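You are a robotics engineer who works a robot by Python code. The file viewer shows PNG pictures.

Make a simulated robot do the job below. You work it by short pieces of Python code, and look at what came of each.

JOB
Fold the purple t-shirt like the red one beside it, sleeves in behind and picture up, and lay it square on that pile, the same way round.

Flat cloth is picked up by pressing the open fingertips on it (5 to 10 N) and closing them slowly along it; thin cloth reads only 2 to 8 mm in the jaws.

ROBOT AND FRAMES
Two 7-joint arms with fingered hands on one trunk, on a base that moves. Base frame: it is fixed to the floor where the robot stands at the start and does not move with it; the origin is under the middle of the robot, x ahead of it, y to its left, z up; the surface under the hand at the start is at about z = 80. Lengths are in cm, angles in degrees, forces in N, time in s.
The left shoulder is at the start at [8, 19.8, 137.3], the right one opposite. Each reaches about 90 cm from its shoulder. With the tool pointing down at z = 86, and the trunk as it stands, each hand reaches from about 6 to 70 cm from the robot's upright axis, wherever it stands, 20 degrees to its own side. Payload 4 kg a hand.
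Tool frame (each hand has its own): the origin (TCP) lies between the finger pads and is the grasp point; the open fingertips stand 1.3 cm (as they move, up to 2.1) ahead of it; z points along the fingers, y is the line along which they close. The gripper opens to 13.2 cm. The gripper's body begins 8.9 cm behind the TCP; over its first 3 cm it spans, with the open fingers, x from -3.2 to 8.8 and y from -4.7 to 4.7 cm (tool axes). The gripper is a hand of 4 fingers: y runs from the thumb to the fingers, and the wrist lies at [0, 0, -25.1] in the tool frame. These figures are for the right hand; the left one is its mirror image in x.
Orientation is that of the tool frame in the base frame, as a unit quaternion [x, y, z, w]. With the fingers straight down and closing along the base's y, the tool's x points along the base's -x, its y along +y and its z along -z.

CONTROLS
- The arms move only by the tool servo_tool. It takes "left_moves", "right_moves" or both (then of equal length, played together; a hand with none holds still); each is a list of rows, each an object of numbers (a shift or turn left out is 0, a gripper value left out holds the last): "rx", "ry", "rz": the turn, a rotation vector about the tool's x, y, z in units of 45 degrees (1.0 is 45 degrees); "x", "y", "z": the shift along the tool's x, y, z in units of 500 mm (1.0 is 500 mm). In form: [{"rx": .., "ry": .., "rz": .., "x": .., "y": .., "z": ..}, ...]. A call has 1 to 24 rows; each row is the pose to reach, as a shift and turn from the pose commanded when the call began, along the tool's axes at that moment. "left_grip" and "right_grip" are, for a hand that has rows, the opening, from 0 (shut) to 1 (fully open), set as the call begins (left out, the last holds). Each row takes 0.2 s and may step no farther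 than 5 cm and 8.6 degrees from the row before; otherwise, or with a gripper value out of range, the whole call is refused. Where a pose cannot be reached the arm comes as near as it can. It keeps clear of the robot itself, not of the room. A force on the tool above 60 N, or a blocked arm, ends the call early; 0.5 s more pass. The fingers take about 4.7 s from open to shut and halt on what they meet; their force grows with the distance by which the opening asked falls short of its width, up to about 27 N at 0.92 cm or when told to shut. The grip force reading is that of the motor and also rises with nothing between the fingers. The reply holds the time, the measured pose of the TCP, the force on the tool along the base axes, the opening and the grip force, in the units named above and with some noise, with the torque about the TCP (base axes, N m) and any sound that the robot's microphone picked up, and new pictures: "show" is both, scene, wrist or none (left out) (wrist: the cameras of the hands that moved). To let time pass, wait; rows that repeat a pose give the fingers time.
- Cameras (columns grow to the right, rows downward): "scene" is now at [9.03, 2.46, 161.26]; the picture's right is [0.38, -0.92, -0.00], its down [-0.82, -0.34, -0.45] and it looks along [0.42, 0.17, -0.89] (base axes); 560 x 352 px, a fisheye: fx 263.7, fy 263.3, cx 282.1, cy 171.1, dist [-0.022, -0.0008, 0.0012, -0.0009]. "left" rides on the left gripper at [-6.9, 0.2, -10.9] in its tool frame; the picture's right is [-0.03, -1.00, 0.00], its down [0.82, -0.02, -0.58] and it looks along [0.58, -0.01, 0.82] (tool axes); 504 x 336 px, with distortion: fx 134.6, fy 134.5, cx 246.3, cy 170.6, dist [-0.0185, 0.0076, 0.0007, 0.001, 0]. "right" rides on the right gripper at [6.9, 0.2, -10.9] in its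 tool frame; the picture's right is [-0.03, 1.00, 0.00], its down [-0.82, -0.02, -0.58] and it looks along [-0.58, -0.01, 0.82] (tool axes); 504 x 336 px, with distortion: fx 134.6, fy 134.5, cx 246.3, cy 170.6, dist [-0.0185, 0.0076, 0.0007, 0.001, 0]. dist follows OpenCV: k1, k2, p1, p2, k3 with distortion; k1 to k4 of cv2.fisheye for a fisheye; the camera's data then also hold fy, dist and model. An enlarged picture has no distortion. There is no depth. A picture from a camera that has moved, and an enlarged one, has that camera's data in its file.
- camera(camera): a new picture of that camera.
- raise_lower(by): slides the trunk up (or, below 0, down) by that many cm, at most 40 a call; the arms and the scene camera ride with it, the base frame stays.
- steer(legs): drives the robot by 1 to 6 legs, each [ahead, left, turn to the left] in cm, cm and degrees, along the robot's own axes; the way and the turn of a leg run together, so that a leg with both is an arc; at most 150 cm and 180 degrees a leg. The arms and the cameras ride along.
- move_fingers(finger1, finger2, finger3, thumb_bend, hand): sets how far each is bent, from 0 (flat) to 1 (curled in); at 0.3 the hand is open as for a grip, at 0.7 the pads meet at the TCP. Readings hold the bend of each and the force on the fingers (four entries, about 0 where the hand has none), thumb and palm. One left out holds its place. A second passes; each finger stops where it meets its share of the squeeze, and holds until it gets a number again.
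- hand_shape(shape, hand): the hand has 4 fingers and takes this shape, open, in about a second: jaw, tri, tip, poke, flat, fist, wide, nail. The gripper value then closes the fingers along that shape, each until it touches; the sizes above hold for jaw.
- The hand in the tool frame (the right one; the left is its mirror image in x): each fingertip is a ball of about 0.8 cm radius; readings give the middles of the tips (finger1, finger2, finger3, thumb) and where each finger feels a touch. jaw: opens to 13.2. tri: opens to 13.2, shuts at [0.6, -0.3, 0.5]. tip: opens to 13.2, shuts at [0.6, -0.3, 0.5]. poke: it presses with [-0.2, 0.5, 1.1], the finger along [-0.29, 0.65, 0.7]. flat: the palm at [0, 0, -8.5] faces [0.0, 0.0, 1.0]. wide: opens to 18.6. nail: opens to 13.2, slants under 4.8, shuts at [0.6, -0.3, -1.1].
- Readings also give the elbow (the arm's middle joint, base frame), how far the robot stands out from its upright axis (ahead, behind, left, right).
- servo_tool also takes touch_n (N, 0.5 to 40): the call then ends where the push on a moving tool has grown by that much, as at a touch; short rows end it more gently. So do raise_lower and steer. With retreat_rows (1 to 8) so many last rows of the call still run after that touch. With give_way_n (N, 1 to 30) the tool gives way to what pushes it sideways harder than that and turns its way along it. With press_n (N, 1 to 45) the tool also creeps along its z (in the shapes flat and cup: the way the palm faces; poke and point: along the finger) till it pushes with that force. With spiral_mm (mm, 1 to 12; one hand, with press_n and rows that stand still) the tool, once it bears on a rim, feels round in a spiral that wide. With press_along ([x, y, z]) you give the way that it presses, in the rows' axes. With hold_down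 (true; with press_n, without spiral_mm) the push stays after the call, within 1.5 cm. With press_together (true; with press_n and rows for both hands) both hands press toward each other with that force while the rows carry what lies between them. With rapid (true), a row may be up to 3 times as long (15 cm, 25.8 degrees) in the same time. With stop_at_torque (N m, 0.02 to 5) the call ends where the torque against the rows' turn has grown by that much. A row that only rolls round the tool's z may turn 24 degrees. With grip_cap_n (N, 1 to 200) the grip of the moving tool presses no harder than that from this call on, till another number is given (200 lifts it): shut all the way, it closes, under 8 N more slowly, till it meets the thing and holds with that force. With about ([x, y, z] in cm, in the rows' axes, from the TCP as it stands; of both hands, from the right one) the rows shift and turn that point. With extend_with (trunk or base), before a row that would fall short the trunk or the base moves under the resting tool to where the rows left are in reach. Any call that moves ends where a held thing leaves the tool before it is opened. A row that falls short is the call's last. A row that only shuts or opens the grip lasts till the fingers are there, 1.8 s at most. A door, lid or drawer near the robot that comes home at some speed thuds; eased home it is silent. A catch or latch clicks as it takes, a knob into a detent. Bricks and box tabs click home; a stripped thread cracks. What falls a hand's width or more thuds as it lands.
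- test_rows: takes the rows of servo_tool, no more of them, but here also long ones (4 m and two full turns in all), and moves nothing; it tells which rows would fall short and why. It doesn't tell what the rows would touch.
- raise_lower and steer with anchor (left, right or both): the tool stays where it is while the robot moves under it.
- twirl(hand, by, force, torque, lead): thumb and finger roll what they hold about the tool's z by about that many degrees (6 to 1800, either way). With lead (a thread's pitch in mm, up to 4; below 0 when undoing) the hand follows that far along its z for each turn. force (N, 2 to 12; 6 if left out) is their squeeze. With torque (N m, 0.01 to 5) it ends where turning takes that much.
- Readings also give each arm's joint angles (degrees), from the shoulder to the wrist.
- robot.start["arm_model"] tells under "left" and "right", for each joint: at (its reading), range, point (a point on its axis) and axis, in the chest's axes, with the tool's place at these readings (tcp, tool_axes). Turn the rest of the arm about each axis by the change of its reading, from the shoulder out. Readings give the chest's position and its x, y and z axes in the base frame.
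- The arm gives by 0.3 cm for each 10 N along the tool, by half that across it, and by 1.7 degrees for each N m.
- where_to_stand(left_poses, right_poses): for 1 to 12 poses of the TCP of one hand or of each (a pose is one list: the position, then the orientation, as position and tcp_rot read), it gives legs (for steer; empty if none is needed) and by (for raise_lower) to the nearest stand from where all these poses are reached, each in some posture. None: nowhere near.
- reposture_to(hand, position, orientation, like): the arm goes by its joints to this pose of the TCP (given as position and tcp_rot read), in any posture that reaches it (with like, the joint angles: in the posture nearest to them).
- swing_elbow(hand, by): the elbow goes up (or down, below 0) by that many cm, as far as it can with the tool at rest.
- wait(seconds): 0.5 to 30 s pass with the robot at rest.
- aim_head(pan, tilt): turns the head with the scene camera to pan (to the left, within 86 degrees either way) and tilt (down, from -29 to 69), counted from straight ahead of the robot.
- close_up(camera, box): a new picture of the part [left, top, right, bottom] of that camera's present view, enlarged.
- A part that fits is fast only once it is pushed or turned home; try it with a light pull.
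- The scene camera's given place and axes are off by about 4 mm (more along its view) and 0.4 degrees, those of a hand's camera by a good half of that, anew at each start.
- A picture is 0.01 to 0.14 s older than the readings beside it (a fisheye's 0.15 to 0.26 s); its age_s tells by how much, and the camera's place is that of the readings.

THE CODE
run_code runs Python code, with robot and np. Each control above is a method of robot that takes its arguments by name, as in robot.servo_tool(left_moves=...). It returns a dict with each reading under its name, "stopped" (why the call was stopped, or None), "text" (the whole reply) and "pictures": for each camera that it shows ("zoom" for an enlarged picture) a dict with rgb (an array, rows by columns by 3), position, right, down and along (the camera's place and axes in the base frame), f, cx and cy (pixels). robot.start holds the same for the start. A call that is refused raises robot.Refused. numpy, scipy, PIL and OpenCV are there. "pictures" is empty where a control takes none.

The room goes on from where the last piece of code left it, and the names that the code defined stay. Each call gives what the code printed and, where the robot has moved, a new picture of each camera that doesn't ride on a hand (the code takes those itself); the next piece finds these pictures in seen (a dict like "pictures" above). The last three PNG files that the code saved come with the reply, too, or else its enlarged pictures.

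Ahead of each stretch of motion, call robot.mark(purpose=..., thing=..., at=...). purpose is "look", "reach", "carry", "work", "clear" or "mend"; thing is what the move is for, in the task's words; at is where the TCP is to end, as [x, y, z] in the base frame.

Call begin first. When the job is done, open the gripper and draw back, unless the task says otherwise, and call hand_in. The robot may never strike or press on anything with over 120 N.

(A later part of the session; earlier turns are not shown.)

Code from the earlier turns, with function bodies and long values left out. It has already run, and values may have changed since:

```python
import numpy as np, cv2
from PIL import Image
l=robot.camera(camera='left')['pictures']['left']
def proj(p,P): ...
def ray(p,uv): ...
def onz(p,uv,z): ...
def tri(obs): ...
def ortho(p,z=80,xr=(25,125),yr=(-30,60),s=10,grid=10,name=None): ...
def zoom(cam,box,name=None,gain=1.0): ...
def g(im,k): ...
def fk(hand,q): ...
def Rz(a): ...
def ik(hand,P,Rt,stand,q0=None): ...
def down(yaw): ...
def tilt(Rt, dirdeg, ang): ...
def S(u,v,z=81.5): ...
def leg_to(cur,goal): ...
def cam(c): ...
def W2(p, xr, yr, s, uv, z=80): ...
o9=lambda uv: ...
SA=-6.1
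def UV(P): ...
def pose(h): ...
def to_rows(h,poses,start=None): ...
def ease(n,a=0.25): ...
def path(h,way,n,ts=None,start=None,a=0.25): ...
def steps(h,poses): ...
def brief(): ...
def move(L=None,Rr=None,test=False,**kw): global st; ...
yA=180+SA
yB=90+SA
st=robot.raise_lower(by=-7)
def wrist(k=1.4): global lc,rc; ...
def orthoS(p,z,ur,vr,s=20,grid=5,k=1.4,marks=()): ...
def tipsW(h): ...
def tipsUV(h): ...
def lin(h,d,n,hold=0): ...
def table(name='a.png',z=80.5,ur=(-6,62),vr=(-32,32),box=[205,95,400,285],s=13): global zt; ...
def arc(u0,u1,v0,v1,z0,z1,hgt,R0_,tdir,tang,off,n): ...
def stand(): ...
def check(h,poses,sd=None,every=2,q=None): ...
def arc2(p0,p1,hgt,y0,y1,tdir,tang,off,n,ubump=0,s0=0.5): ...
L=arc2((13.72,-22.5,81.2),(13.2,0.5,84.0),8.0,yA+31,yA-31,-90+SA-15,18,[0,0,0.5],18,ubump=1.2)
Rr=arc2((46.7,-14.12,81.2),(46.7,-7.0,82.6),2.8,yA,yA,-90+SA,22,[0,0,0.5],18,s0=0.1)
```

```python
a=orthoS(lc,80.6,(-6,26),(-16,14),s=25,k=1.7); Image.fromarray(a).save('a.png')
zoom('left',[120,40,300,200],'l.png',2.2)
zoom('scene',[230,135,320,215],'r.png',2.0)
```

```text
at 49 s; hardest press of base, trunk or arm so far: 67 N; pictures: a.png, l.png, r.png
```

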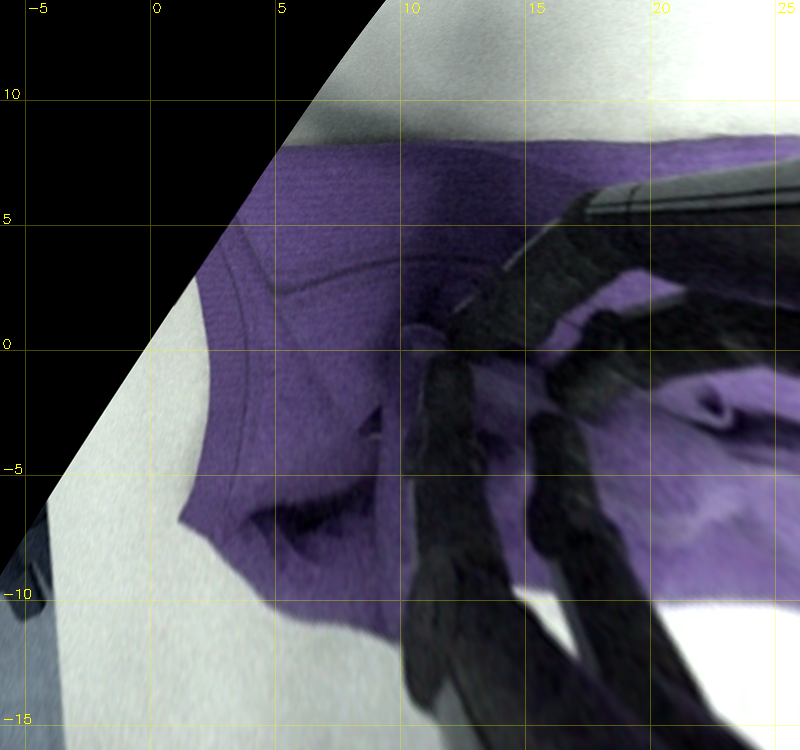

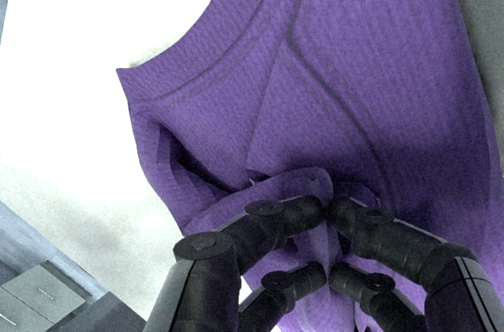

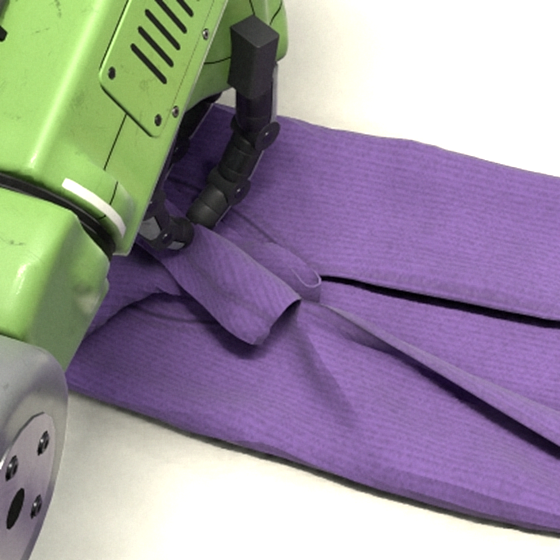

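```python
def lp(u,v,h,yaw,tv=0,tu=0):
    Rt=tilt(tilt(down(yaw),90+SA,tv),180+SA,tu)
    return (S(u,v,80.3+h)-Rt@np.array([0,0,0.5]),Rt)
way=[lp(13.0,-1.2,8.3,yA-20,-8,2),lp(12.8,-5,11.6,yA-9,0,4),lp(12.8,-10,12.4,yA,4,6),lp(12.8,-14.5,10.8,yA+9,3,7),lp(12.8,-17.5,8.3,yA+16,0,8)]
L=path('left',way,14)
check('left',L,every=1); t=move(L,None,test=True)
```

```text
left 0 [13.25  0.7  85.  ] [  5. -21.  78.  41. 113. 152. -90.] err 0.0 elbow(robot) [ 17.9  20.6 108.4]
left 1 [13.18  0.33 86.21] [  5. -25.  80.  45. 113. 153. -89.] err 0.0 elbow(robot) [ 16.7  20.5 108.5]
left 2 [13.09 -0.4  87.87] [  6. -31.  83.  52. 113. 154. -86.] err 0.0 elbow(robot) [ 14.7  20.4 108.5]
left 3 [12.99 -1.45 89.55] [  6. -38.  85.  61. 112. 155. -83.] err 0.0 elbow(robot) [ 12.4  20.2 108.4]
left 4 [12.9  -2.95 91.16] [  5. -45.  87.  70. 111. 155. -78.] err 0.0 elbow(robot) [  9.9  19.9 108.3]
left 5 [12.84 -4.72 92.3 ] [  4. -51.  85.  81. 110. 155. -73.] err 0.0 elbow(robot) [  7.2  19.7 107.9]
left 6 [12.83 -6.65 92.81] [  3. -56.  83.  90. 109. 155. -69.] err 0.0 elbow(robot) [  4.8  19.6 107.5]
left 7 [12.84 -8.79 93.13] [  1. -60.  79.  99. 108. 154. -64.] err 0.0 elbow(robot) [  2.2  19.6 107.1]
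left 8 [ 12.85 -10.86  93.12] [ -0. -63.  74. 106. 107. 154. -58.] err 0.0 elbow(robot) [ -0.   19.8 106.9]
left 9 [ 12.86 -12.88  92.43] [ -2. -64.  69. 112. 107. 154. -53.] err 0.0 elbow(robot) [ -2.   20.  106.5]
left 10 [ 12.86 -14.74  91.48] [ -3. -64.  64. 117. 107. 153. -47.] err 0.0 elbow(robot) [ -3.7  20.4 106.1]
left 11 [ 12.87 -16.18  90.43] [ -5. -64.  60. 118. 107. 153. -42.] err 0.0 elbow(robot) [ -4.7  20.8 105.9]
left 12 [ 12.87 -17.07  89.57] [ -6. -63.  57. 120. 107. 153. -38.] err 0.0 elbow(robot) [ -5.3  21.  105.7]
left 13 [ 12.87 -17.5   89.1 ] [ -6. -63.  55. 120. 108. 152. -37.] err 0.0 elbow(robot) [ -5.6  21.1 105.5]
L steps (np.float64(2.2), np.float64(5.86))
every row is in reach
left fingertips at the last pose, as now bent (base frame): [[49.9, -6.5, 88.8], [53.4, -5.7, 88.3], [53.1, -4.2, 88.4], [49.6, -5.0, 88.9]]
at 49 s; hardest press of base, trunk or arm so far: 67 N; pictures: scene
```

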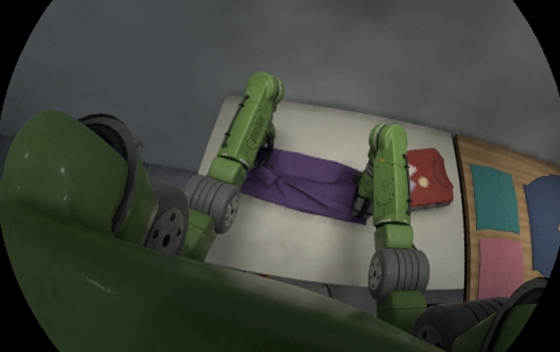

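```python
robot.mark(purpose='mend',thing='purple t-shirt: lift the near sleeve to free the tucked shoulder',at=[float(v) for v in L[-1][0]])
move(L,None)
wrist(1.6); table()
Image.fromarray(orthoS(lc,80.5,(-6,26),(-24,12),s=22,k=1.7)).save('r.png')
```

```text
L steps (np.float64(2.2), np.float64(5.86))
t 52.7 stopped None {"left joints allow a turn about the tool's z of": [130.0, -220.0], 'hardest press of base, trunk or arm so far': '67 N', 'stops so far': 1}
left [51.52, -5.11, 89.18] uv [ 12.86 -17.54  89.18] F [1.9, 2.8, -1.0] w 0.0 gf 26.5 ff [0.0, 0.0, 0.1, 0.1, 0.0, 0.1] q [-5.9, -64.2, 57.5, 118.9, 108.2, 151.8, -36.1]
   tips [[-1.79, 1.12, 0.5], [1.79, 0.87, 0.62], [1.78, -0.57, 0.5], [-1.77, -0.49, 0.49]] bend [0.68, 0.69, 0.71, 0.7]
right [86.38, 1.93, 82.87] uv [46.77 -6.84 82.87] F [-2.4, 0.2, 0.0] w 0.0 gf 27.1 ff [0.0, 0.0, 0.1, 0.1, 0.0, 0.0] q [-15.1, -18.0, 77.5, 32.2, 120.7, 149.8, -54.6]
   tips [[1.8, 0.98, 0.68], [-1.82, 0.72, 0.69], [-1.79, -0.91, 0.6], [1.93, -0.66, 0.63]] bend [0.68, 0.7, 0.69, 0.7]
chest [66.38, -33.18, 130.29] [66.65, -33.18, 75.2]
at 53 s; hardest press of base, trunk or arm so far: 67 N; pictures: scene, l.png, a.png, r.png
```

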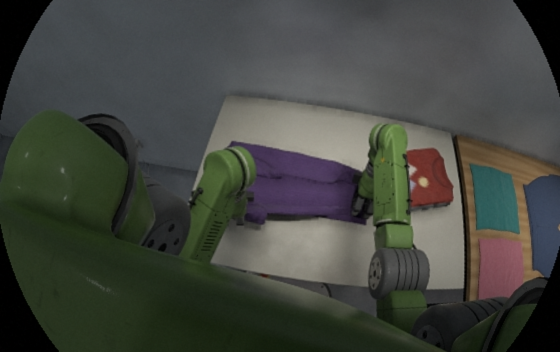

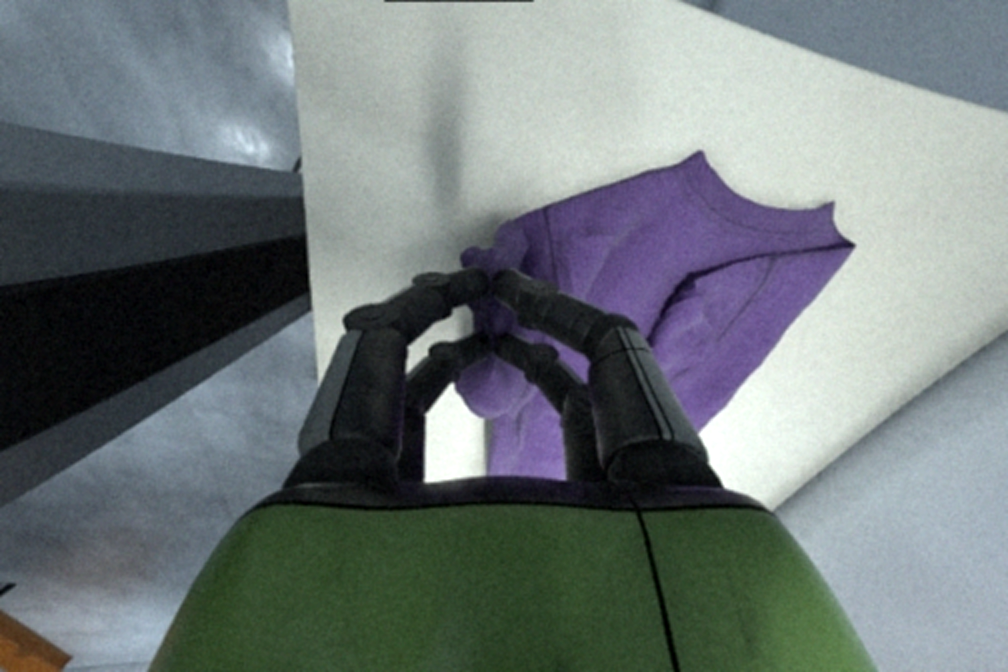

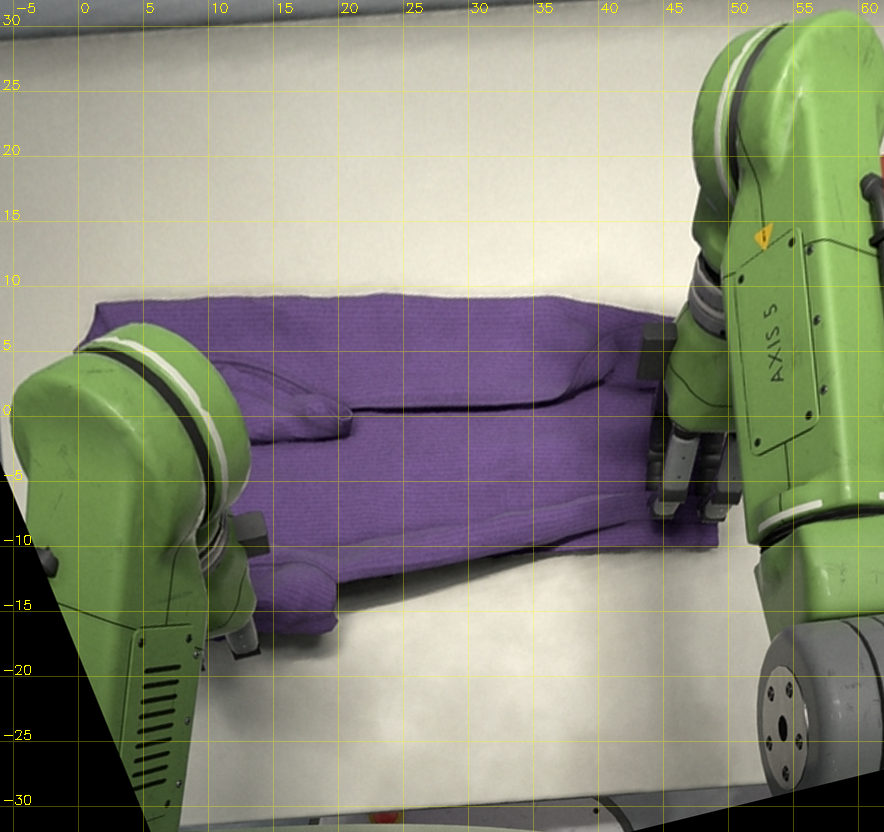

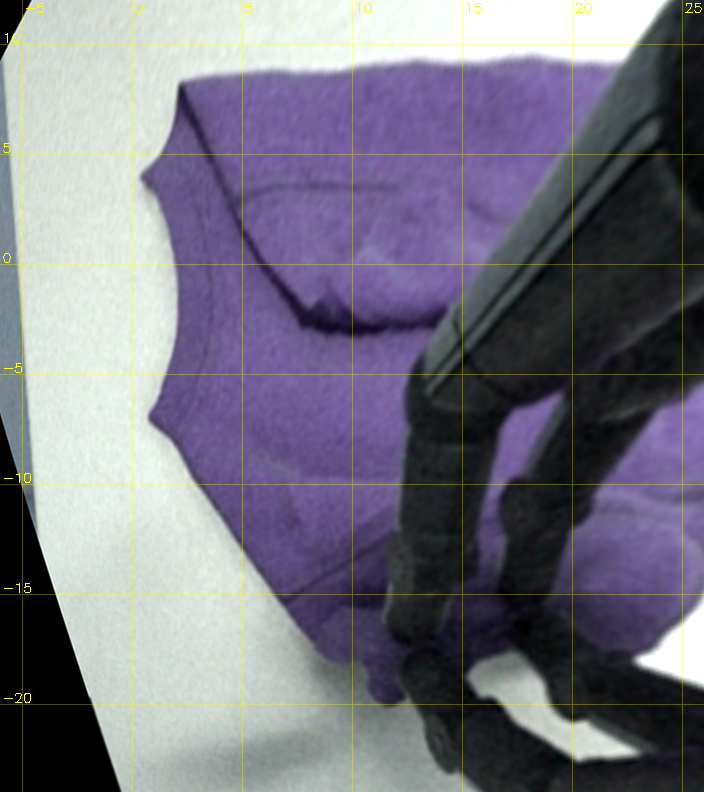

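```python
way=[lp(12.3,-14.5,10.0,yA+9,0,8),lp(12.0,-10.5,10.6,yA,0,7),lp(12.0,-5.5,9.0,yA-12,-4,5)]
L=path('left',way,10)
check('left',L,every=2); t=move(L,None,test=True)
robot.mark(purpose='work',thing='purple t-shirt: fold the near sleeve in',at=[float(v) for v in S(12.2,-1.2,84)])
move(L,None)
wrist(1.6); table()
Image.fromarray(orthoS(lc,80.5,(-6,26),(-24,12),s=22,k=1.7)).save('r.png')
```

```text
left 0 [ 12.77 -17.09  89.51] [ -5. -64.  60. 117. 108. 152. -38.] err 0.0 elbow(robot) [ -5.1  20.9 106. ]
left 2 [ 12.39 -14.68  90.75] [ -2. -65.  68. 110. 106. 154. -48.] err 0.0 elbow(robot) [ -2.7  20.2 106.7]
left 4 [ 12.13 -11.61  91.33] [  1. -63.  76. 101. 107. 154. -58.] err 0.0 elbow(robot) [  0.3  19.6 107. ]
left 6 [11.99 -8.57 91.14] [  3. -58.  81.  90. 108. 154. -67.] err 0.0 elbow(robot) [  3.7  19.5 107.4]
left 8 [12.02 -5.98 90.09] [  5. -51.  83.  79. 110. 154. -74.] err 0.0 elbow(robot) [  6.9  19.6 107.4]
left 9 [12.04 -5.47 89.8 ] [  5. -49.  83.  77. 110. 153. -75.] err 0.0 elbow(robot) [  7.5  19.7 107.4]
L steps (np.float64(1.59), np.float64(3.81))
every row is in reach
left fingertips at the last pose, as now bent (base frame): [[50.0, 6.5, 89.5], [53.4, 5.5, 89.1], [53.9, 7.0, 89.1], [50.4, 8.0, 89.4]]
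L steps (np.float64(1.59), np.float64(3.81))
t 55.3 stopped None {"left joints allow a turn about the tool's z of": [100.0, -250.0], 'hardest press of base, trunk or arm so far': '67 N', 'stops so far': 1}
left [52.02, 7.03, 89.8] uv [12.06 -5.42 89.8 ] F [0.2, 3.8, 0.7] w 0.0 gf 26.8 ff [0.1, 0.0, 0.0, 0.1, 0.0, 0.0] q [4.9, -49.8, 83.6, 76.7, 110.6, 153.0, -74.6]
   tips [[-1.79, 1.12, 0.5], [1.79, 0.87, 0.62], [1.78, -0.57, 0.5], [-1.77, -0.49, 0.49]] bend [0.68, 0.69, 0.71, 0.7]
right [86.4, 1.95, 82.87] uv [46.79 -6.82 82.87] F [-1.9, 0.4, 0.0] w 0.0 gf 27.1 ff [0.0, 0.1, 0.0, 0.0, 0.1, 0.0] q [-15.1, -18.1, 77.6, 32.3, 120.7, 149.8, -54.5]
   tips [[1.8, 0.98, 0.68], [-1.82, 0.72, 0.69], [-1.79, -0.91, 0.6], [1.93, -0.66, 0.63]] bend [0.68, 0.7, 0.69, 0.7]
chest [66.4, -33.11, 130.29] [66.65, -33.18, 75.2]
at 55 s; hardest press of base, trunk or arm so far: 67 N; pictures: scene, l.png, a.png, r.png
```

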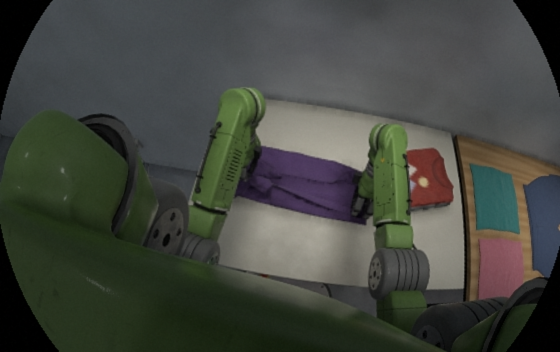

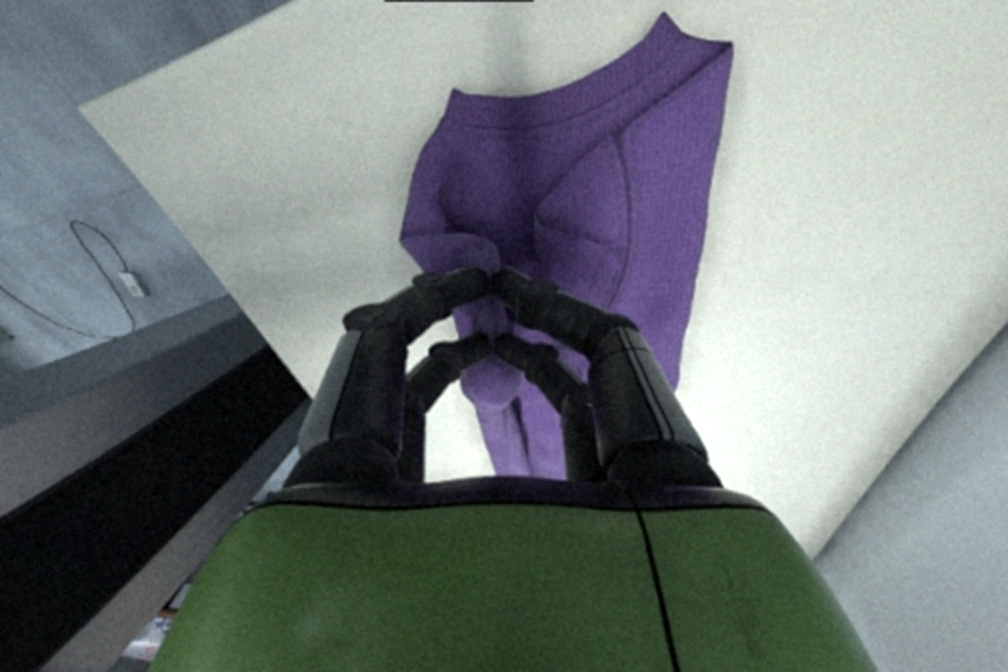

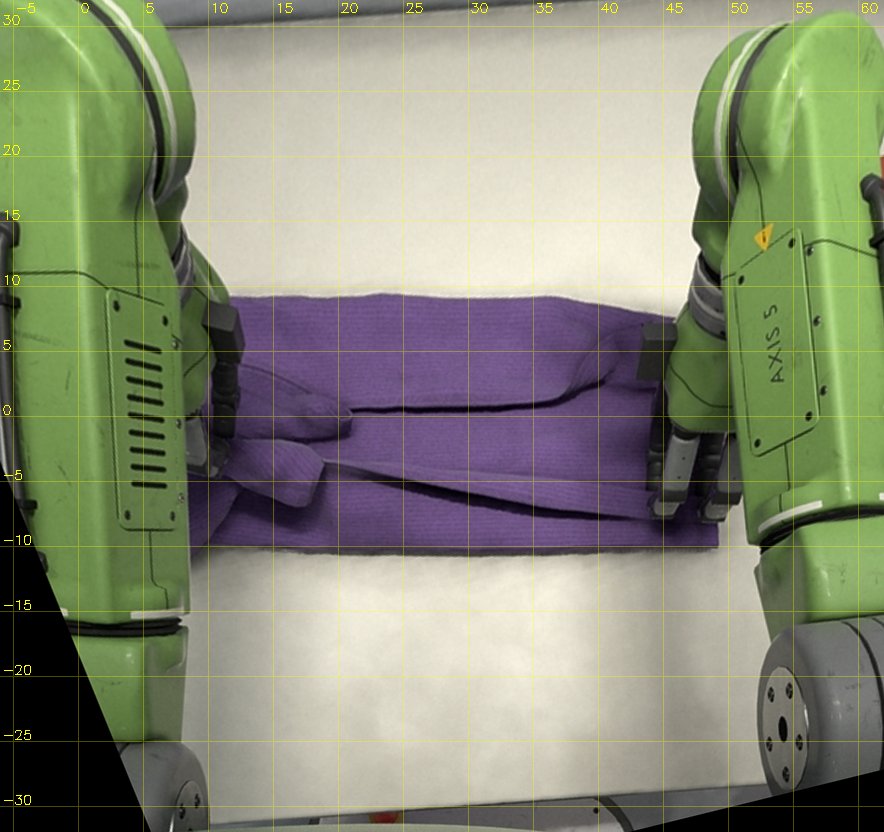

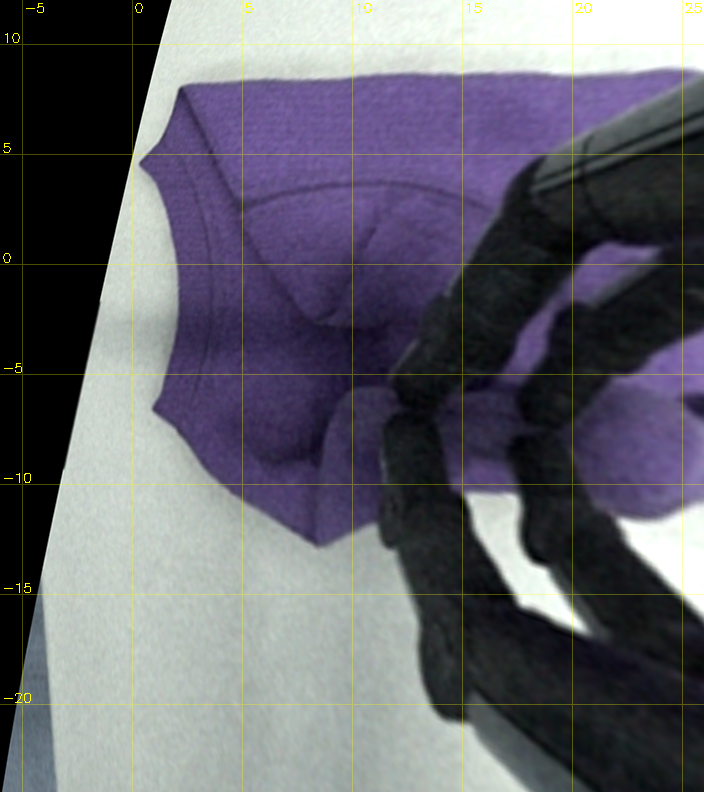

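```python
way=[lp(11.7,-3.0,6.3,yA-22,-9,2),lp(11.5,-1.9,3.4,yA-30,-14,0)]
L=path('left',way,7)
check('left',L,every=3)
move(L,None)
wrist(1.6); table()
Image.fromarray(orthoS(lc,80.5,(-6,26),(-24,12),s=22,k=1.7)).save('r.png')
```

```text
left 0 [12.01 -4.99 89.47] [  6. -48.  84.  74. 111. 153. -76.] err 0.0 elbow(robot) [  8.1  19.7 107.5]
left 3 [11.69 -2.78 86.83] [  8. -38.  81.  61. 115. 151. -86.] err 0.0 elbow(robot) [ 11.8  20.3 107.4]
left 6 [11.5  -1.78 84.19] [ 10. -29.  77.  51. 118. 150. -93.] err 0.0 elbow(robot) [ 14.4  20.9 107.1]
L steps (np.float64(1.19), np.float64(3.79))
t 57.6 stopped None {"left joints allow a turn about the tool's z of": [90.0, -270.0], 'hardest press of base, trunk or arm so far': '67 N', 'stops so far': 1}
left [51.8, 10.74, 84.13] uv [11.45 -1.75 84.13] F [-0.3, 2.3, 1.8] w 0.0 gf 27.0 ff [0.0, 0.1, 0.0, 0.0, 0.0, 0.1] q [9.7, -29.5, 77.5, 51.4, 117.7, 149.8, -92.9]
   tips [[-1.79, 1.12, 0.5], [1.79, 0.87, 0.62], [1.78, -0.57, 0.5], [-1.8, -0.36, 0.54]] bend [0.68, 0.7, 0.71, 0.7]
right [86.39, 1.93, 82.85] uv [46.78 -6.84 82.85] F [-1.5, 0.3, 0.8] w 0.0 gf 26.7 ff [0.0, 0.1, 0.0, 0.0, 0.0, 0.0] q [-15.1, -17.8, 78.2, 30.8, 120.9, 149.4, -54.2]
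   tips [[1.8, 0.98, 0.68], [-1.82, 0.72, 0.69], [-1.79, -0.91, 0.6], [1.93, -0.66, 0.63]] bend [0.68, 0.7, 0.69, 0.7]
chest [66.4, -33.07, 130.31] [66.65, -33.18, 75.2]
at 58 s; hardest press of base, trunk or arm so far: 67 N; pictures: scene, l.png, a.png, r.png
```

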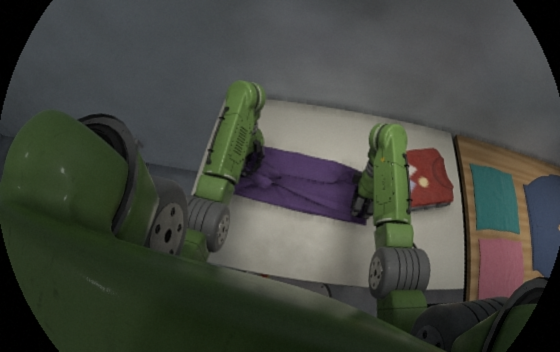

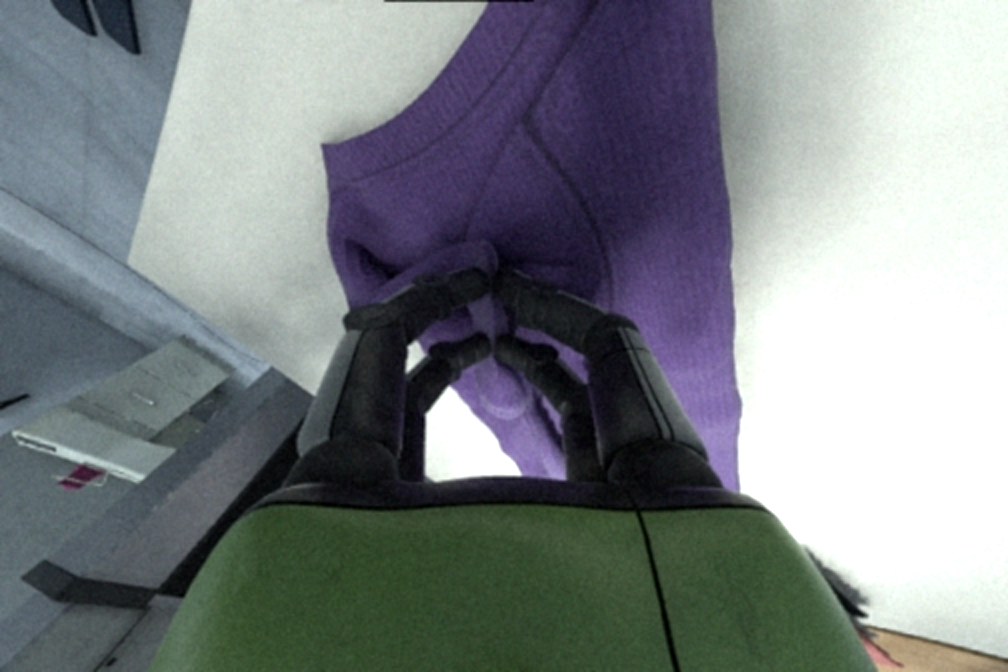

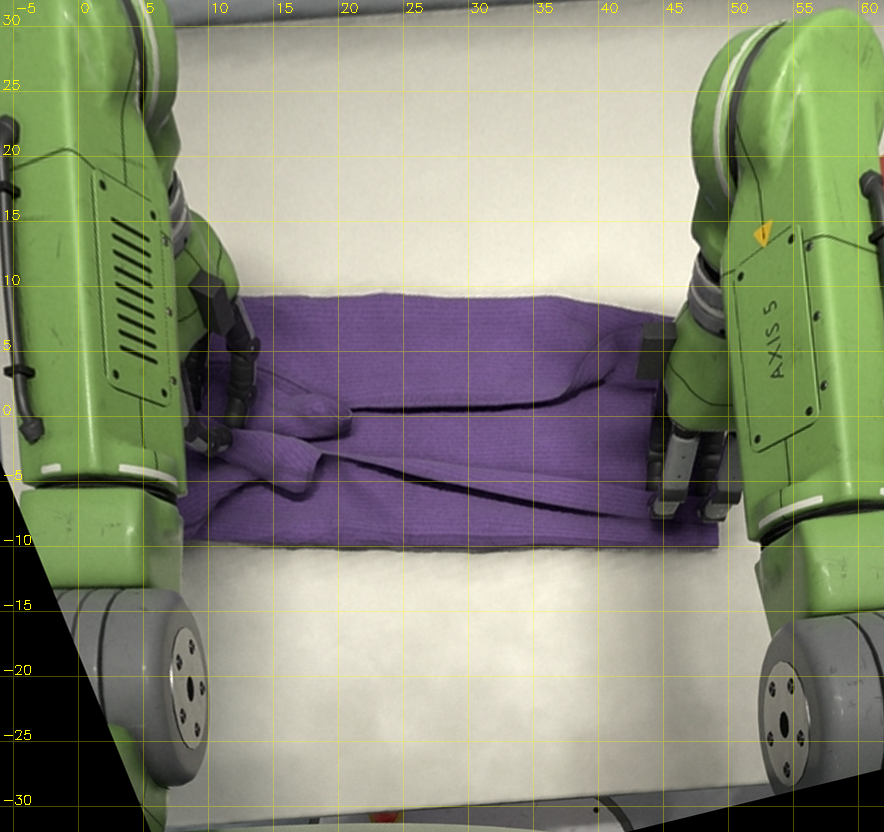

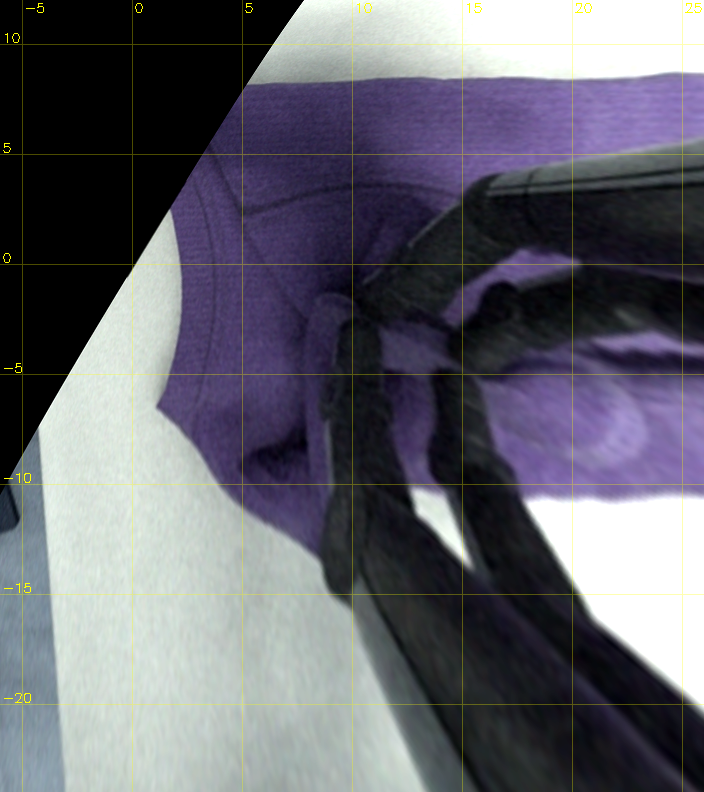

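```python
PL,RL=pose('left'); PR,RR=pose('right')
L=[(PL,RL)]*3+path('left',[lp(11.6,1.0,5.6,yA-30,-11,0),lp(11.5,3,13,yA-30,0,0)],10)
Rr=[(PR,RR)]*3+path('right',[(S(46.8,-3.6,84.3),tilt(down(yA),-90+SA,17)),(S(47,-3,92),down(yA-15))],10)
t=move(L,Rr,test=True)
robot.mark(purpose='clear',thing='purple t-shirt',at=[float(v) for v in L[-1][0]])
move(L,Rr,left_grip=3/13.2,right_grip=3/13.2)
wrist(1.6); table()
Image.fromarray(np.hstack([orthoS(lc,80.5,(-6,26),(-16,14),s=22,k=1.7),orthoS(rc,80.5,(28,56),(-16,14),s=22,k=1.7)])).save('r.png')
```

```text
L steps (np.float64(1.48), np.float64(1.98))
R steps (np.float64(1.62), np.float64(4.03))
every row is in reach
left fingertips at the last pose, as now bent (base frame): [[50.3, 15.5, 93.3], [53.3, 13.6, 93.2], [54.2, 14.8, 93.3], [51.2, 16.8, 93.3]]
right fingertips at the last pose, as now bent (base frame): [[88.4, 4.1, 91.4], [85.1, 5.7, 91.4], [85.7, 7.2, 91.4], [89.0, 5.6, 91.4]]
L steps (np.float64(1.48), np.float64(1.98))
R steps (np.float64(1.62), np.float64(4.03))
t 61.4 stopped None {"left joints allow a turn about the tool's z of": [80.0, -270.0], "right joints allow a turn about the tool's z of": [220.0, -140.0], 'hardest press of base, trunk or arm so far': '67 N', 'stops so far': 1}
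left [52.35, 15.39, 93.83] uv [11.5   2.93 93.83] F [0.2, 1.8, -0.6] w 3.01 gf 0.0 ff [0.0, 0.0, 0.1, 0.1, 0.0, 0.0] q [10.0, -33.3, 88.6, 59.3, 116.5, 152.2, -95.1]
   tips [[-1.77, 2.27, 0.48], [1.78, 2.39, 0.51], [1.75, -2.26, 0.49], [-1.82, -2.31, 0.58]] bend [0.61, 0.61, 0.61, 0.61]
right [87.06, 5.7, 92.06] uv [47.05 -3.02 92.06] F [-0.2, -0.5, -1.0] w 2.94 gf 0.2 ff [0.0, 0.0, 0.0, 0.0, 0.1, 0.0] q [-15.5, -33.0, 85.9, 59.5, 120.8, 146.6, -37.0]
   tips [[1.74, 2.23, 0.47], [-1.77, 2.2, 0.52], [-1.8, -2.24, 0.57], [1.96, -2.37, 0.58]] bend [0.61, 0.61, 0.61, 0.61]
chest [66.4, -33.11, 130.31] [66.65, -33.18, 75.2]
at 61 s; hardest press of base, trunk or arm so far: 67 N; pictures: scene, l.png, a.png, r.png
```

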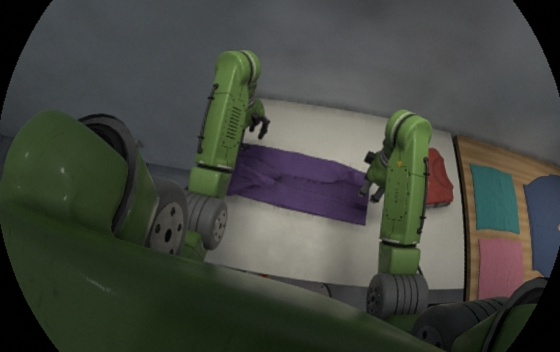

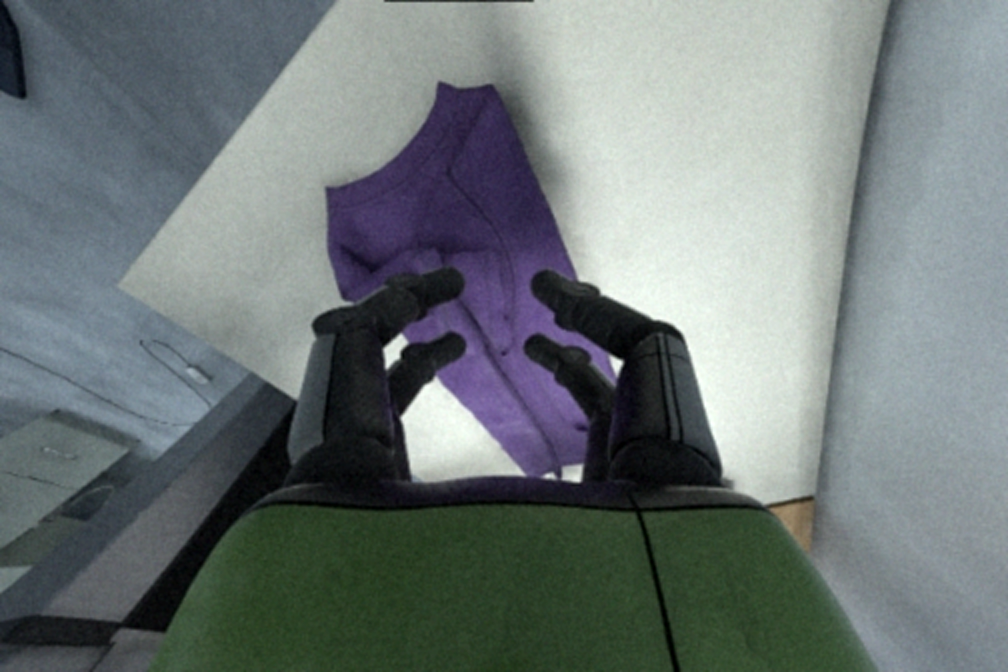

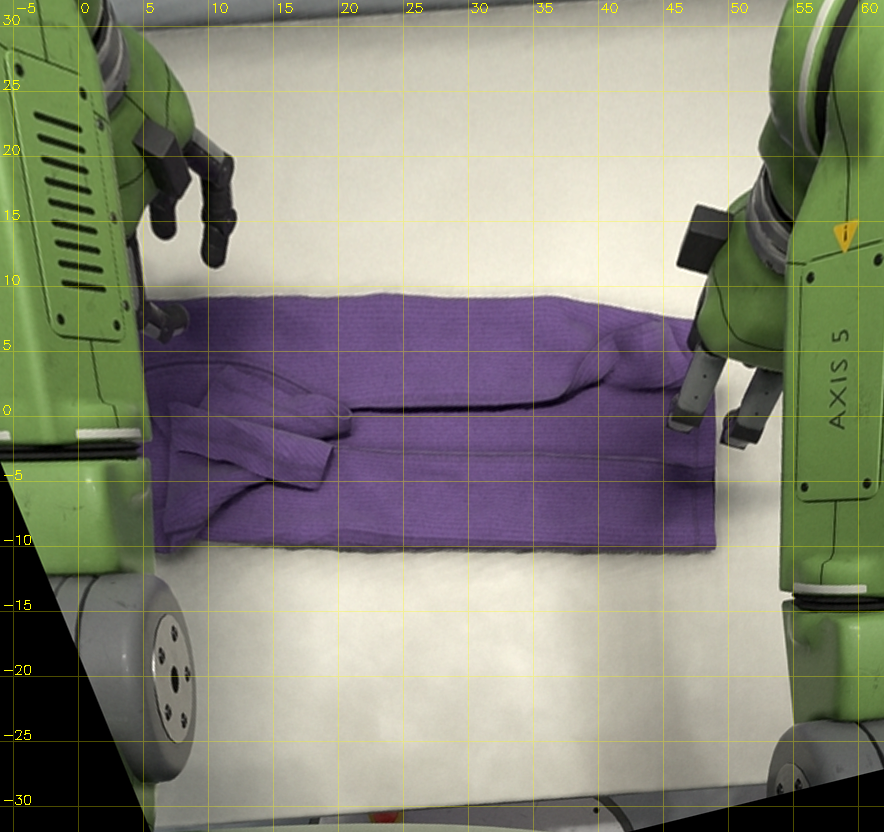

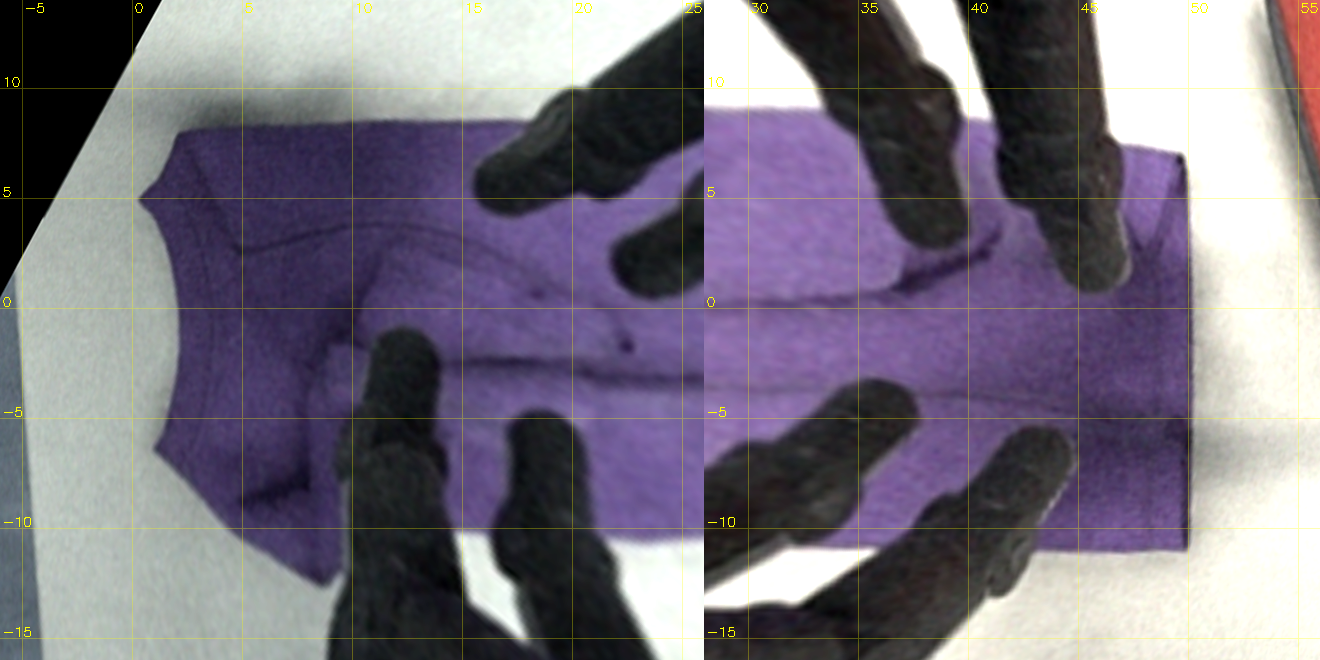

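```python
zl=zoom('left',[140,70,270,190],'l.png',2.4)
zs=zoom('scene',[222,150,292,215],'r.png',2.2)
o=lambda p,u,v,z=80.5: proj(p,S(u,v,z))
print(UV(tri([(lc,o(lc,8.8,-12.6)),(zt,o(zt,6.6,-10.2))])[0]),tri([(lc,o(lc,8.8,-12.6)),(zt,o(zt,7.2,-10.5))]))
print(UV(tri([(lc,o(lc,9.0,-1.6)),(zt,o(zt,7.3,1.0))])[0]))
```

```text
[  7.94 -10.87  83.07] (array([47.5621542 ,  1.7984193 , 82.64822262]), [array([-1.9, -0.9]), array([ 3.1, -0.2])])
[ 8.41 -0.57 83.84]
at 61 s; hardest press of base, trunk or arm so far: 67 N; pictures: l.png, r.png
```

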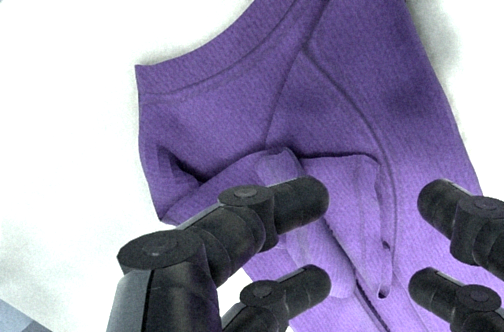

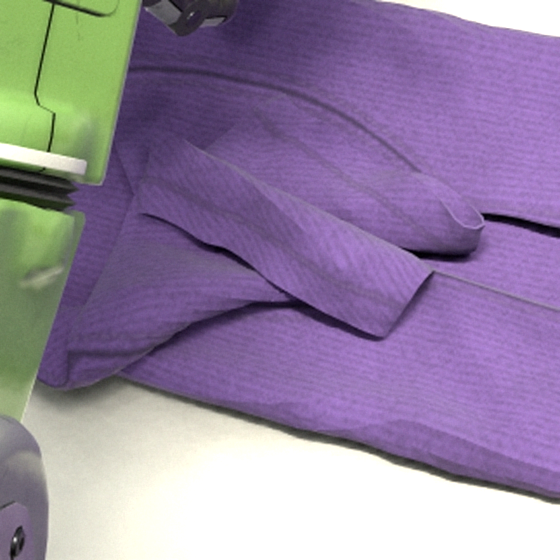

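```python
def lq(u,v,h,yaw=yB,tv=0,tu=0,off=(-1.8,0,0.5)):
    Rt=tilt(tilt(down(yaw),90+SA,tv),180+SA,tu)
    return (S(u,v,80.3+h)-Rt@np.array(off),Rt)
L=path('left',[lq(8,-10,6.5,tv=-5,tu=5)],10)
check('left',L,every=3); t=move(L,None,test=True)
allp=L[-1:]+[lq(8,-10,1.8,tv=-5,tu=5),lq(5.5,-11.5,4,tv=-5,tu=9),lq(4.6,-9,4.8,tv=-5,tu=9),lq(4.6,-5.3,2.3,tv=-5,tu=9)]
check('left',allp,every=1); print(robot.test_rows(left_moves=to_rows('left',allp))['text'])
```

```text
left 0 [11.36  2.3  93.56] [ 10. -35.  89.  60. 117. 152. -97.] err 0.0 elbow(robot) [ 13.9  20.8 109.7]
left 3 [10.2  -2.62 91.42] [  12.  -49.   93.   65.  120.  146. -115.] err 0.0 elbow(robot) [  9.5  20.  109.7]
left 6 [ 8.94 -7.99 89.08] [  13.  -63.   93.   74.  123.  139. -133.] err 0.0 elbow(robot) [  4.5  18.9 110.1]
left 9 [  8.06 -11.75  87.45] [  14.  -65.   82.   88.  120.  140. -151.] err 0.0 elbow(robot) [  1.2  18.1 108.2]
L steps (np.float64(2.0), np.float64(7.33))
left hand would fall short: row 3, 4, 5, 6, 7, 8, 9, 10 (row 3: the arm would meet the robot's body; short by 1.0 cm and 4.0 degrees; the last pose is in reach with the trunk moved by 5.0 cm; with extend_with the robot looks for a place from which the rows are in reach)
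left fingertips at the last pose, as now bent (base frame): [[45.3, 3.1, 87.0], [44.9, -0.4, 87.3], [49.5, -0.9, 86.9], [49.8, 2.7, 86.5]]
left 0 [  8.06 -11.75  87.45] [  14.  -65.   82.   88.  120.  140. -151.] err 0.0 elbow(robot) [  1.2  18.1 108.2]
left 1 [  8.06 -11.75  82.75] [  14.  -59.   72.   86.  127.  131. -144.] err 0.0 elbow(robot) [  1.   18.  106.2]
left 2 [  5.6  -13.25  84.95] [  16.  -65.   76.   90.  122.  132. -147.] err 0.0 elbow(robot) [ -0.3  17.4 107.4]
left 3 [  4.7  -10.75  85.75] [  17.  -61.   79.   84.  120.  135. -151.] err 0.0 elbow(robot) [  2.3  18.  107.3]
left 4 [ 4.7  -7.05 83.25] [  16.  -49.   75.   75.  122.  132. -147.] err 0.0 elbow(robot) [  5.7  19.1 105.8]
left hand would fall short: row 1, 2, 3, 4 (row 1: the arm would meet the robot's body; short by 13.2 cm and 48.0 degrees; another posture of the arm reaches the last pose; with extend_with the robot looks for a place from which the rows are in reach)
left fingertips at the last pose, as now bent (base frame): [[42.4, 8.2, 83.0], [42.1, 4.6, 83.3], [46.6, 4.1, 82.5], [46.9, 7.7, 82.1]]
at 61 s; hardest press of base, trunk or arm so far: 67 N; pictures: scene
```

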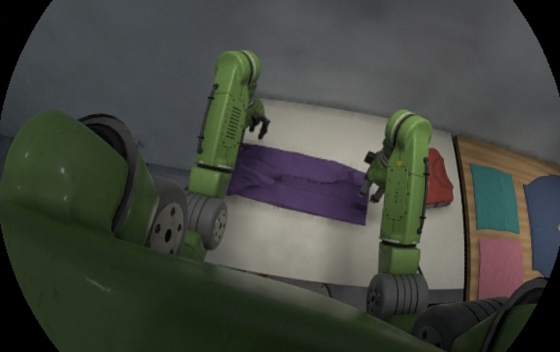

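```python
def RB(p,base=None):
    b=base or st['robot x, y, heading']; return Rz(b[2])@np.array(p,float)+[b[0],b[1],0]
def draw(p,segs,k=1.8,sc=2):
    im=g(cv2.resize(p['rgb'],None,fx=sc,fy=sc,interpolation=cv2.INTER_CUBIC),k).copy()
    for a,b,c in segs:
        P=np.linspace(a,b,20); ok=((P-p['position'])@p['along'])>2; uv=(proj(p,P)+0.5)*sc-0.5
        uv=uv[ok&(np.abs(uv).max(1)<3000)]
        if len(uv)>1: cv2.polylines(im,[uv.round().astype(np.int32)],False,c,1)
    return im
def colsegs(base,xf=-5,hw=15):
    return [(RB([x,y,25],base),RB([x,y,100],base),c) for x,y,c in[(xf,hw,(255,0,0)),(xf,-hw,(0,255,0)),(-25,hw,(255,255,0)),(-25,-hw,(0,255,255))]]+[(RB([xf,hw,80],base),RB([xf,-hw,80],base),(255,0,255))]
Image.fromarray(draw(lc,colsegs(None))).save('l.png'); Image.fromarray(draw(rc,colsegs(None))).save('r.png'); Image.fromarray(draw(l,colsegs([-0.2,-0.09,-0.1]))).save('a.png')
```

```text
at 61 s; hardest press of base, trunk or arm so far: 67 N; pictures: l.png, r.png, a.png
```

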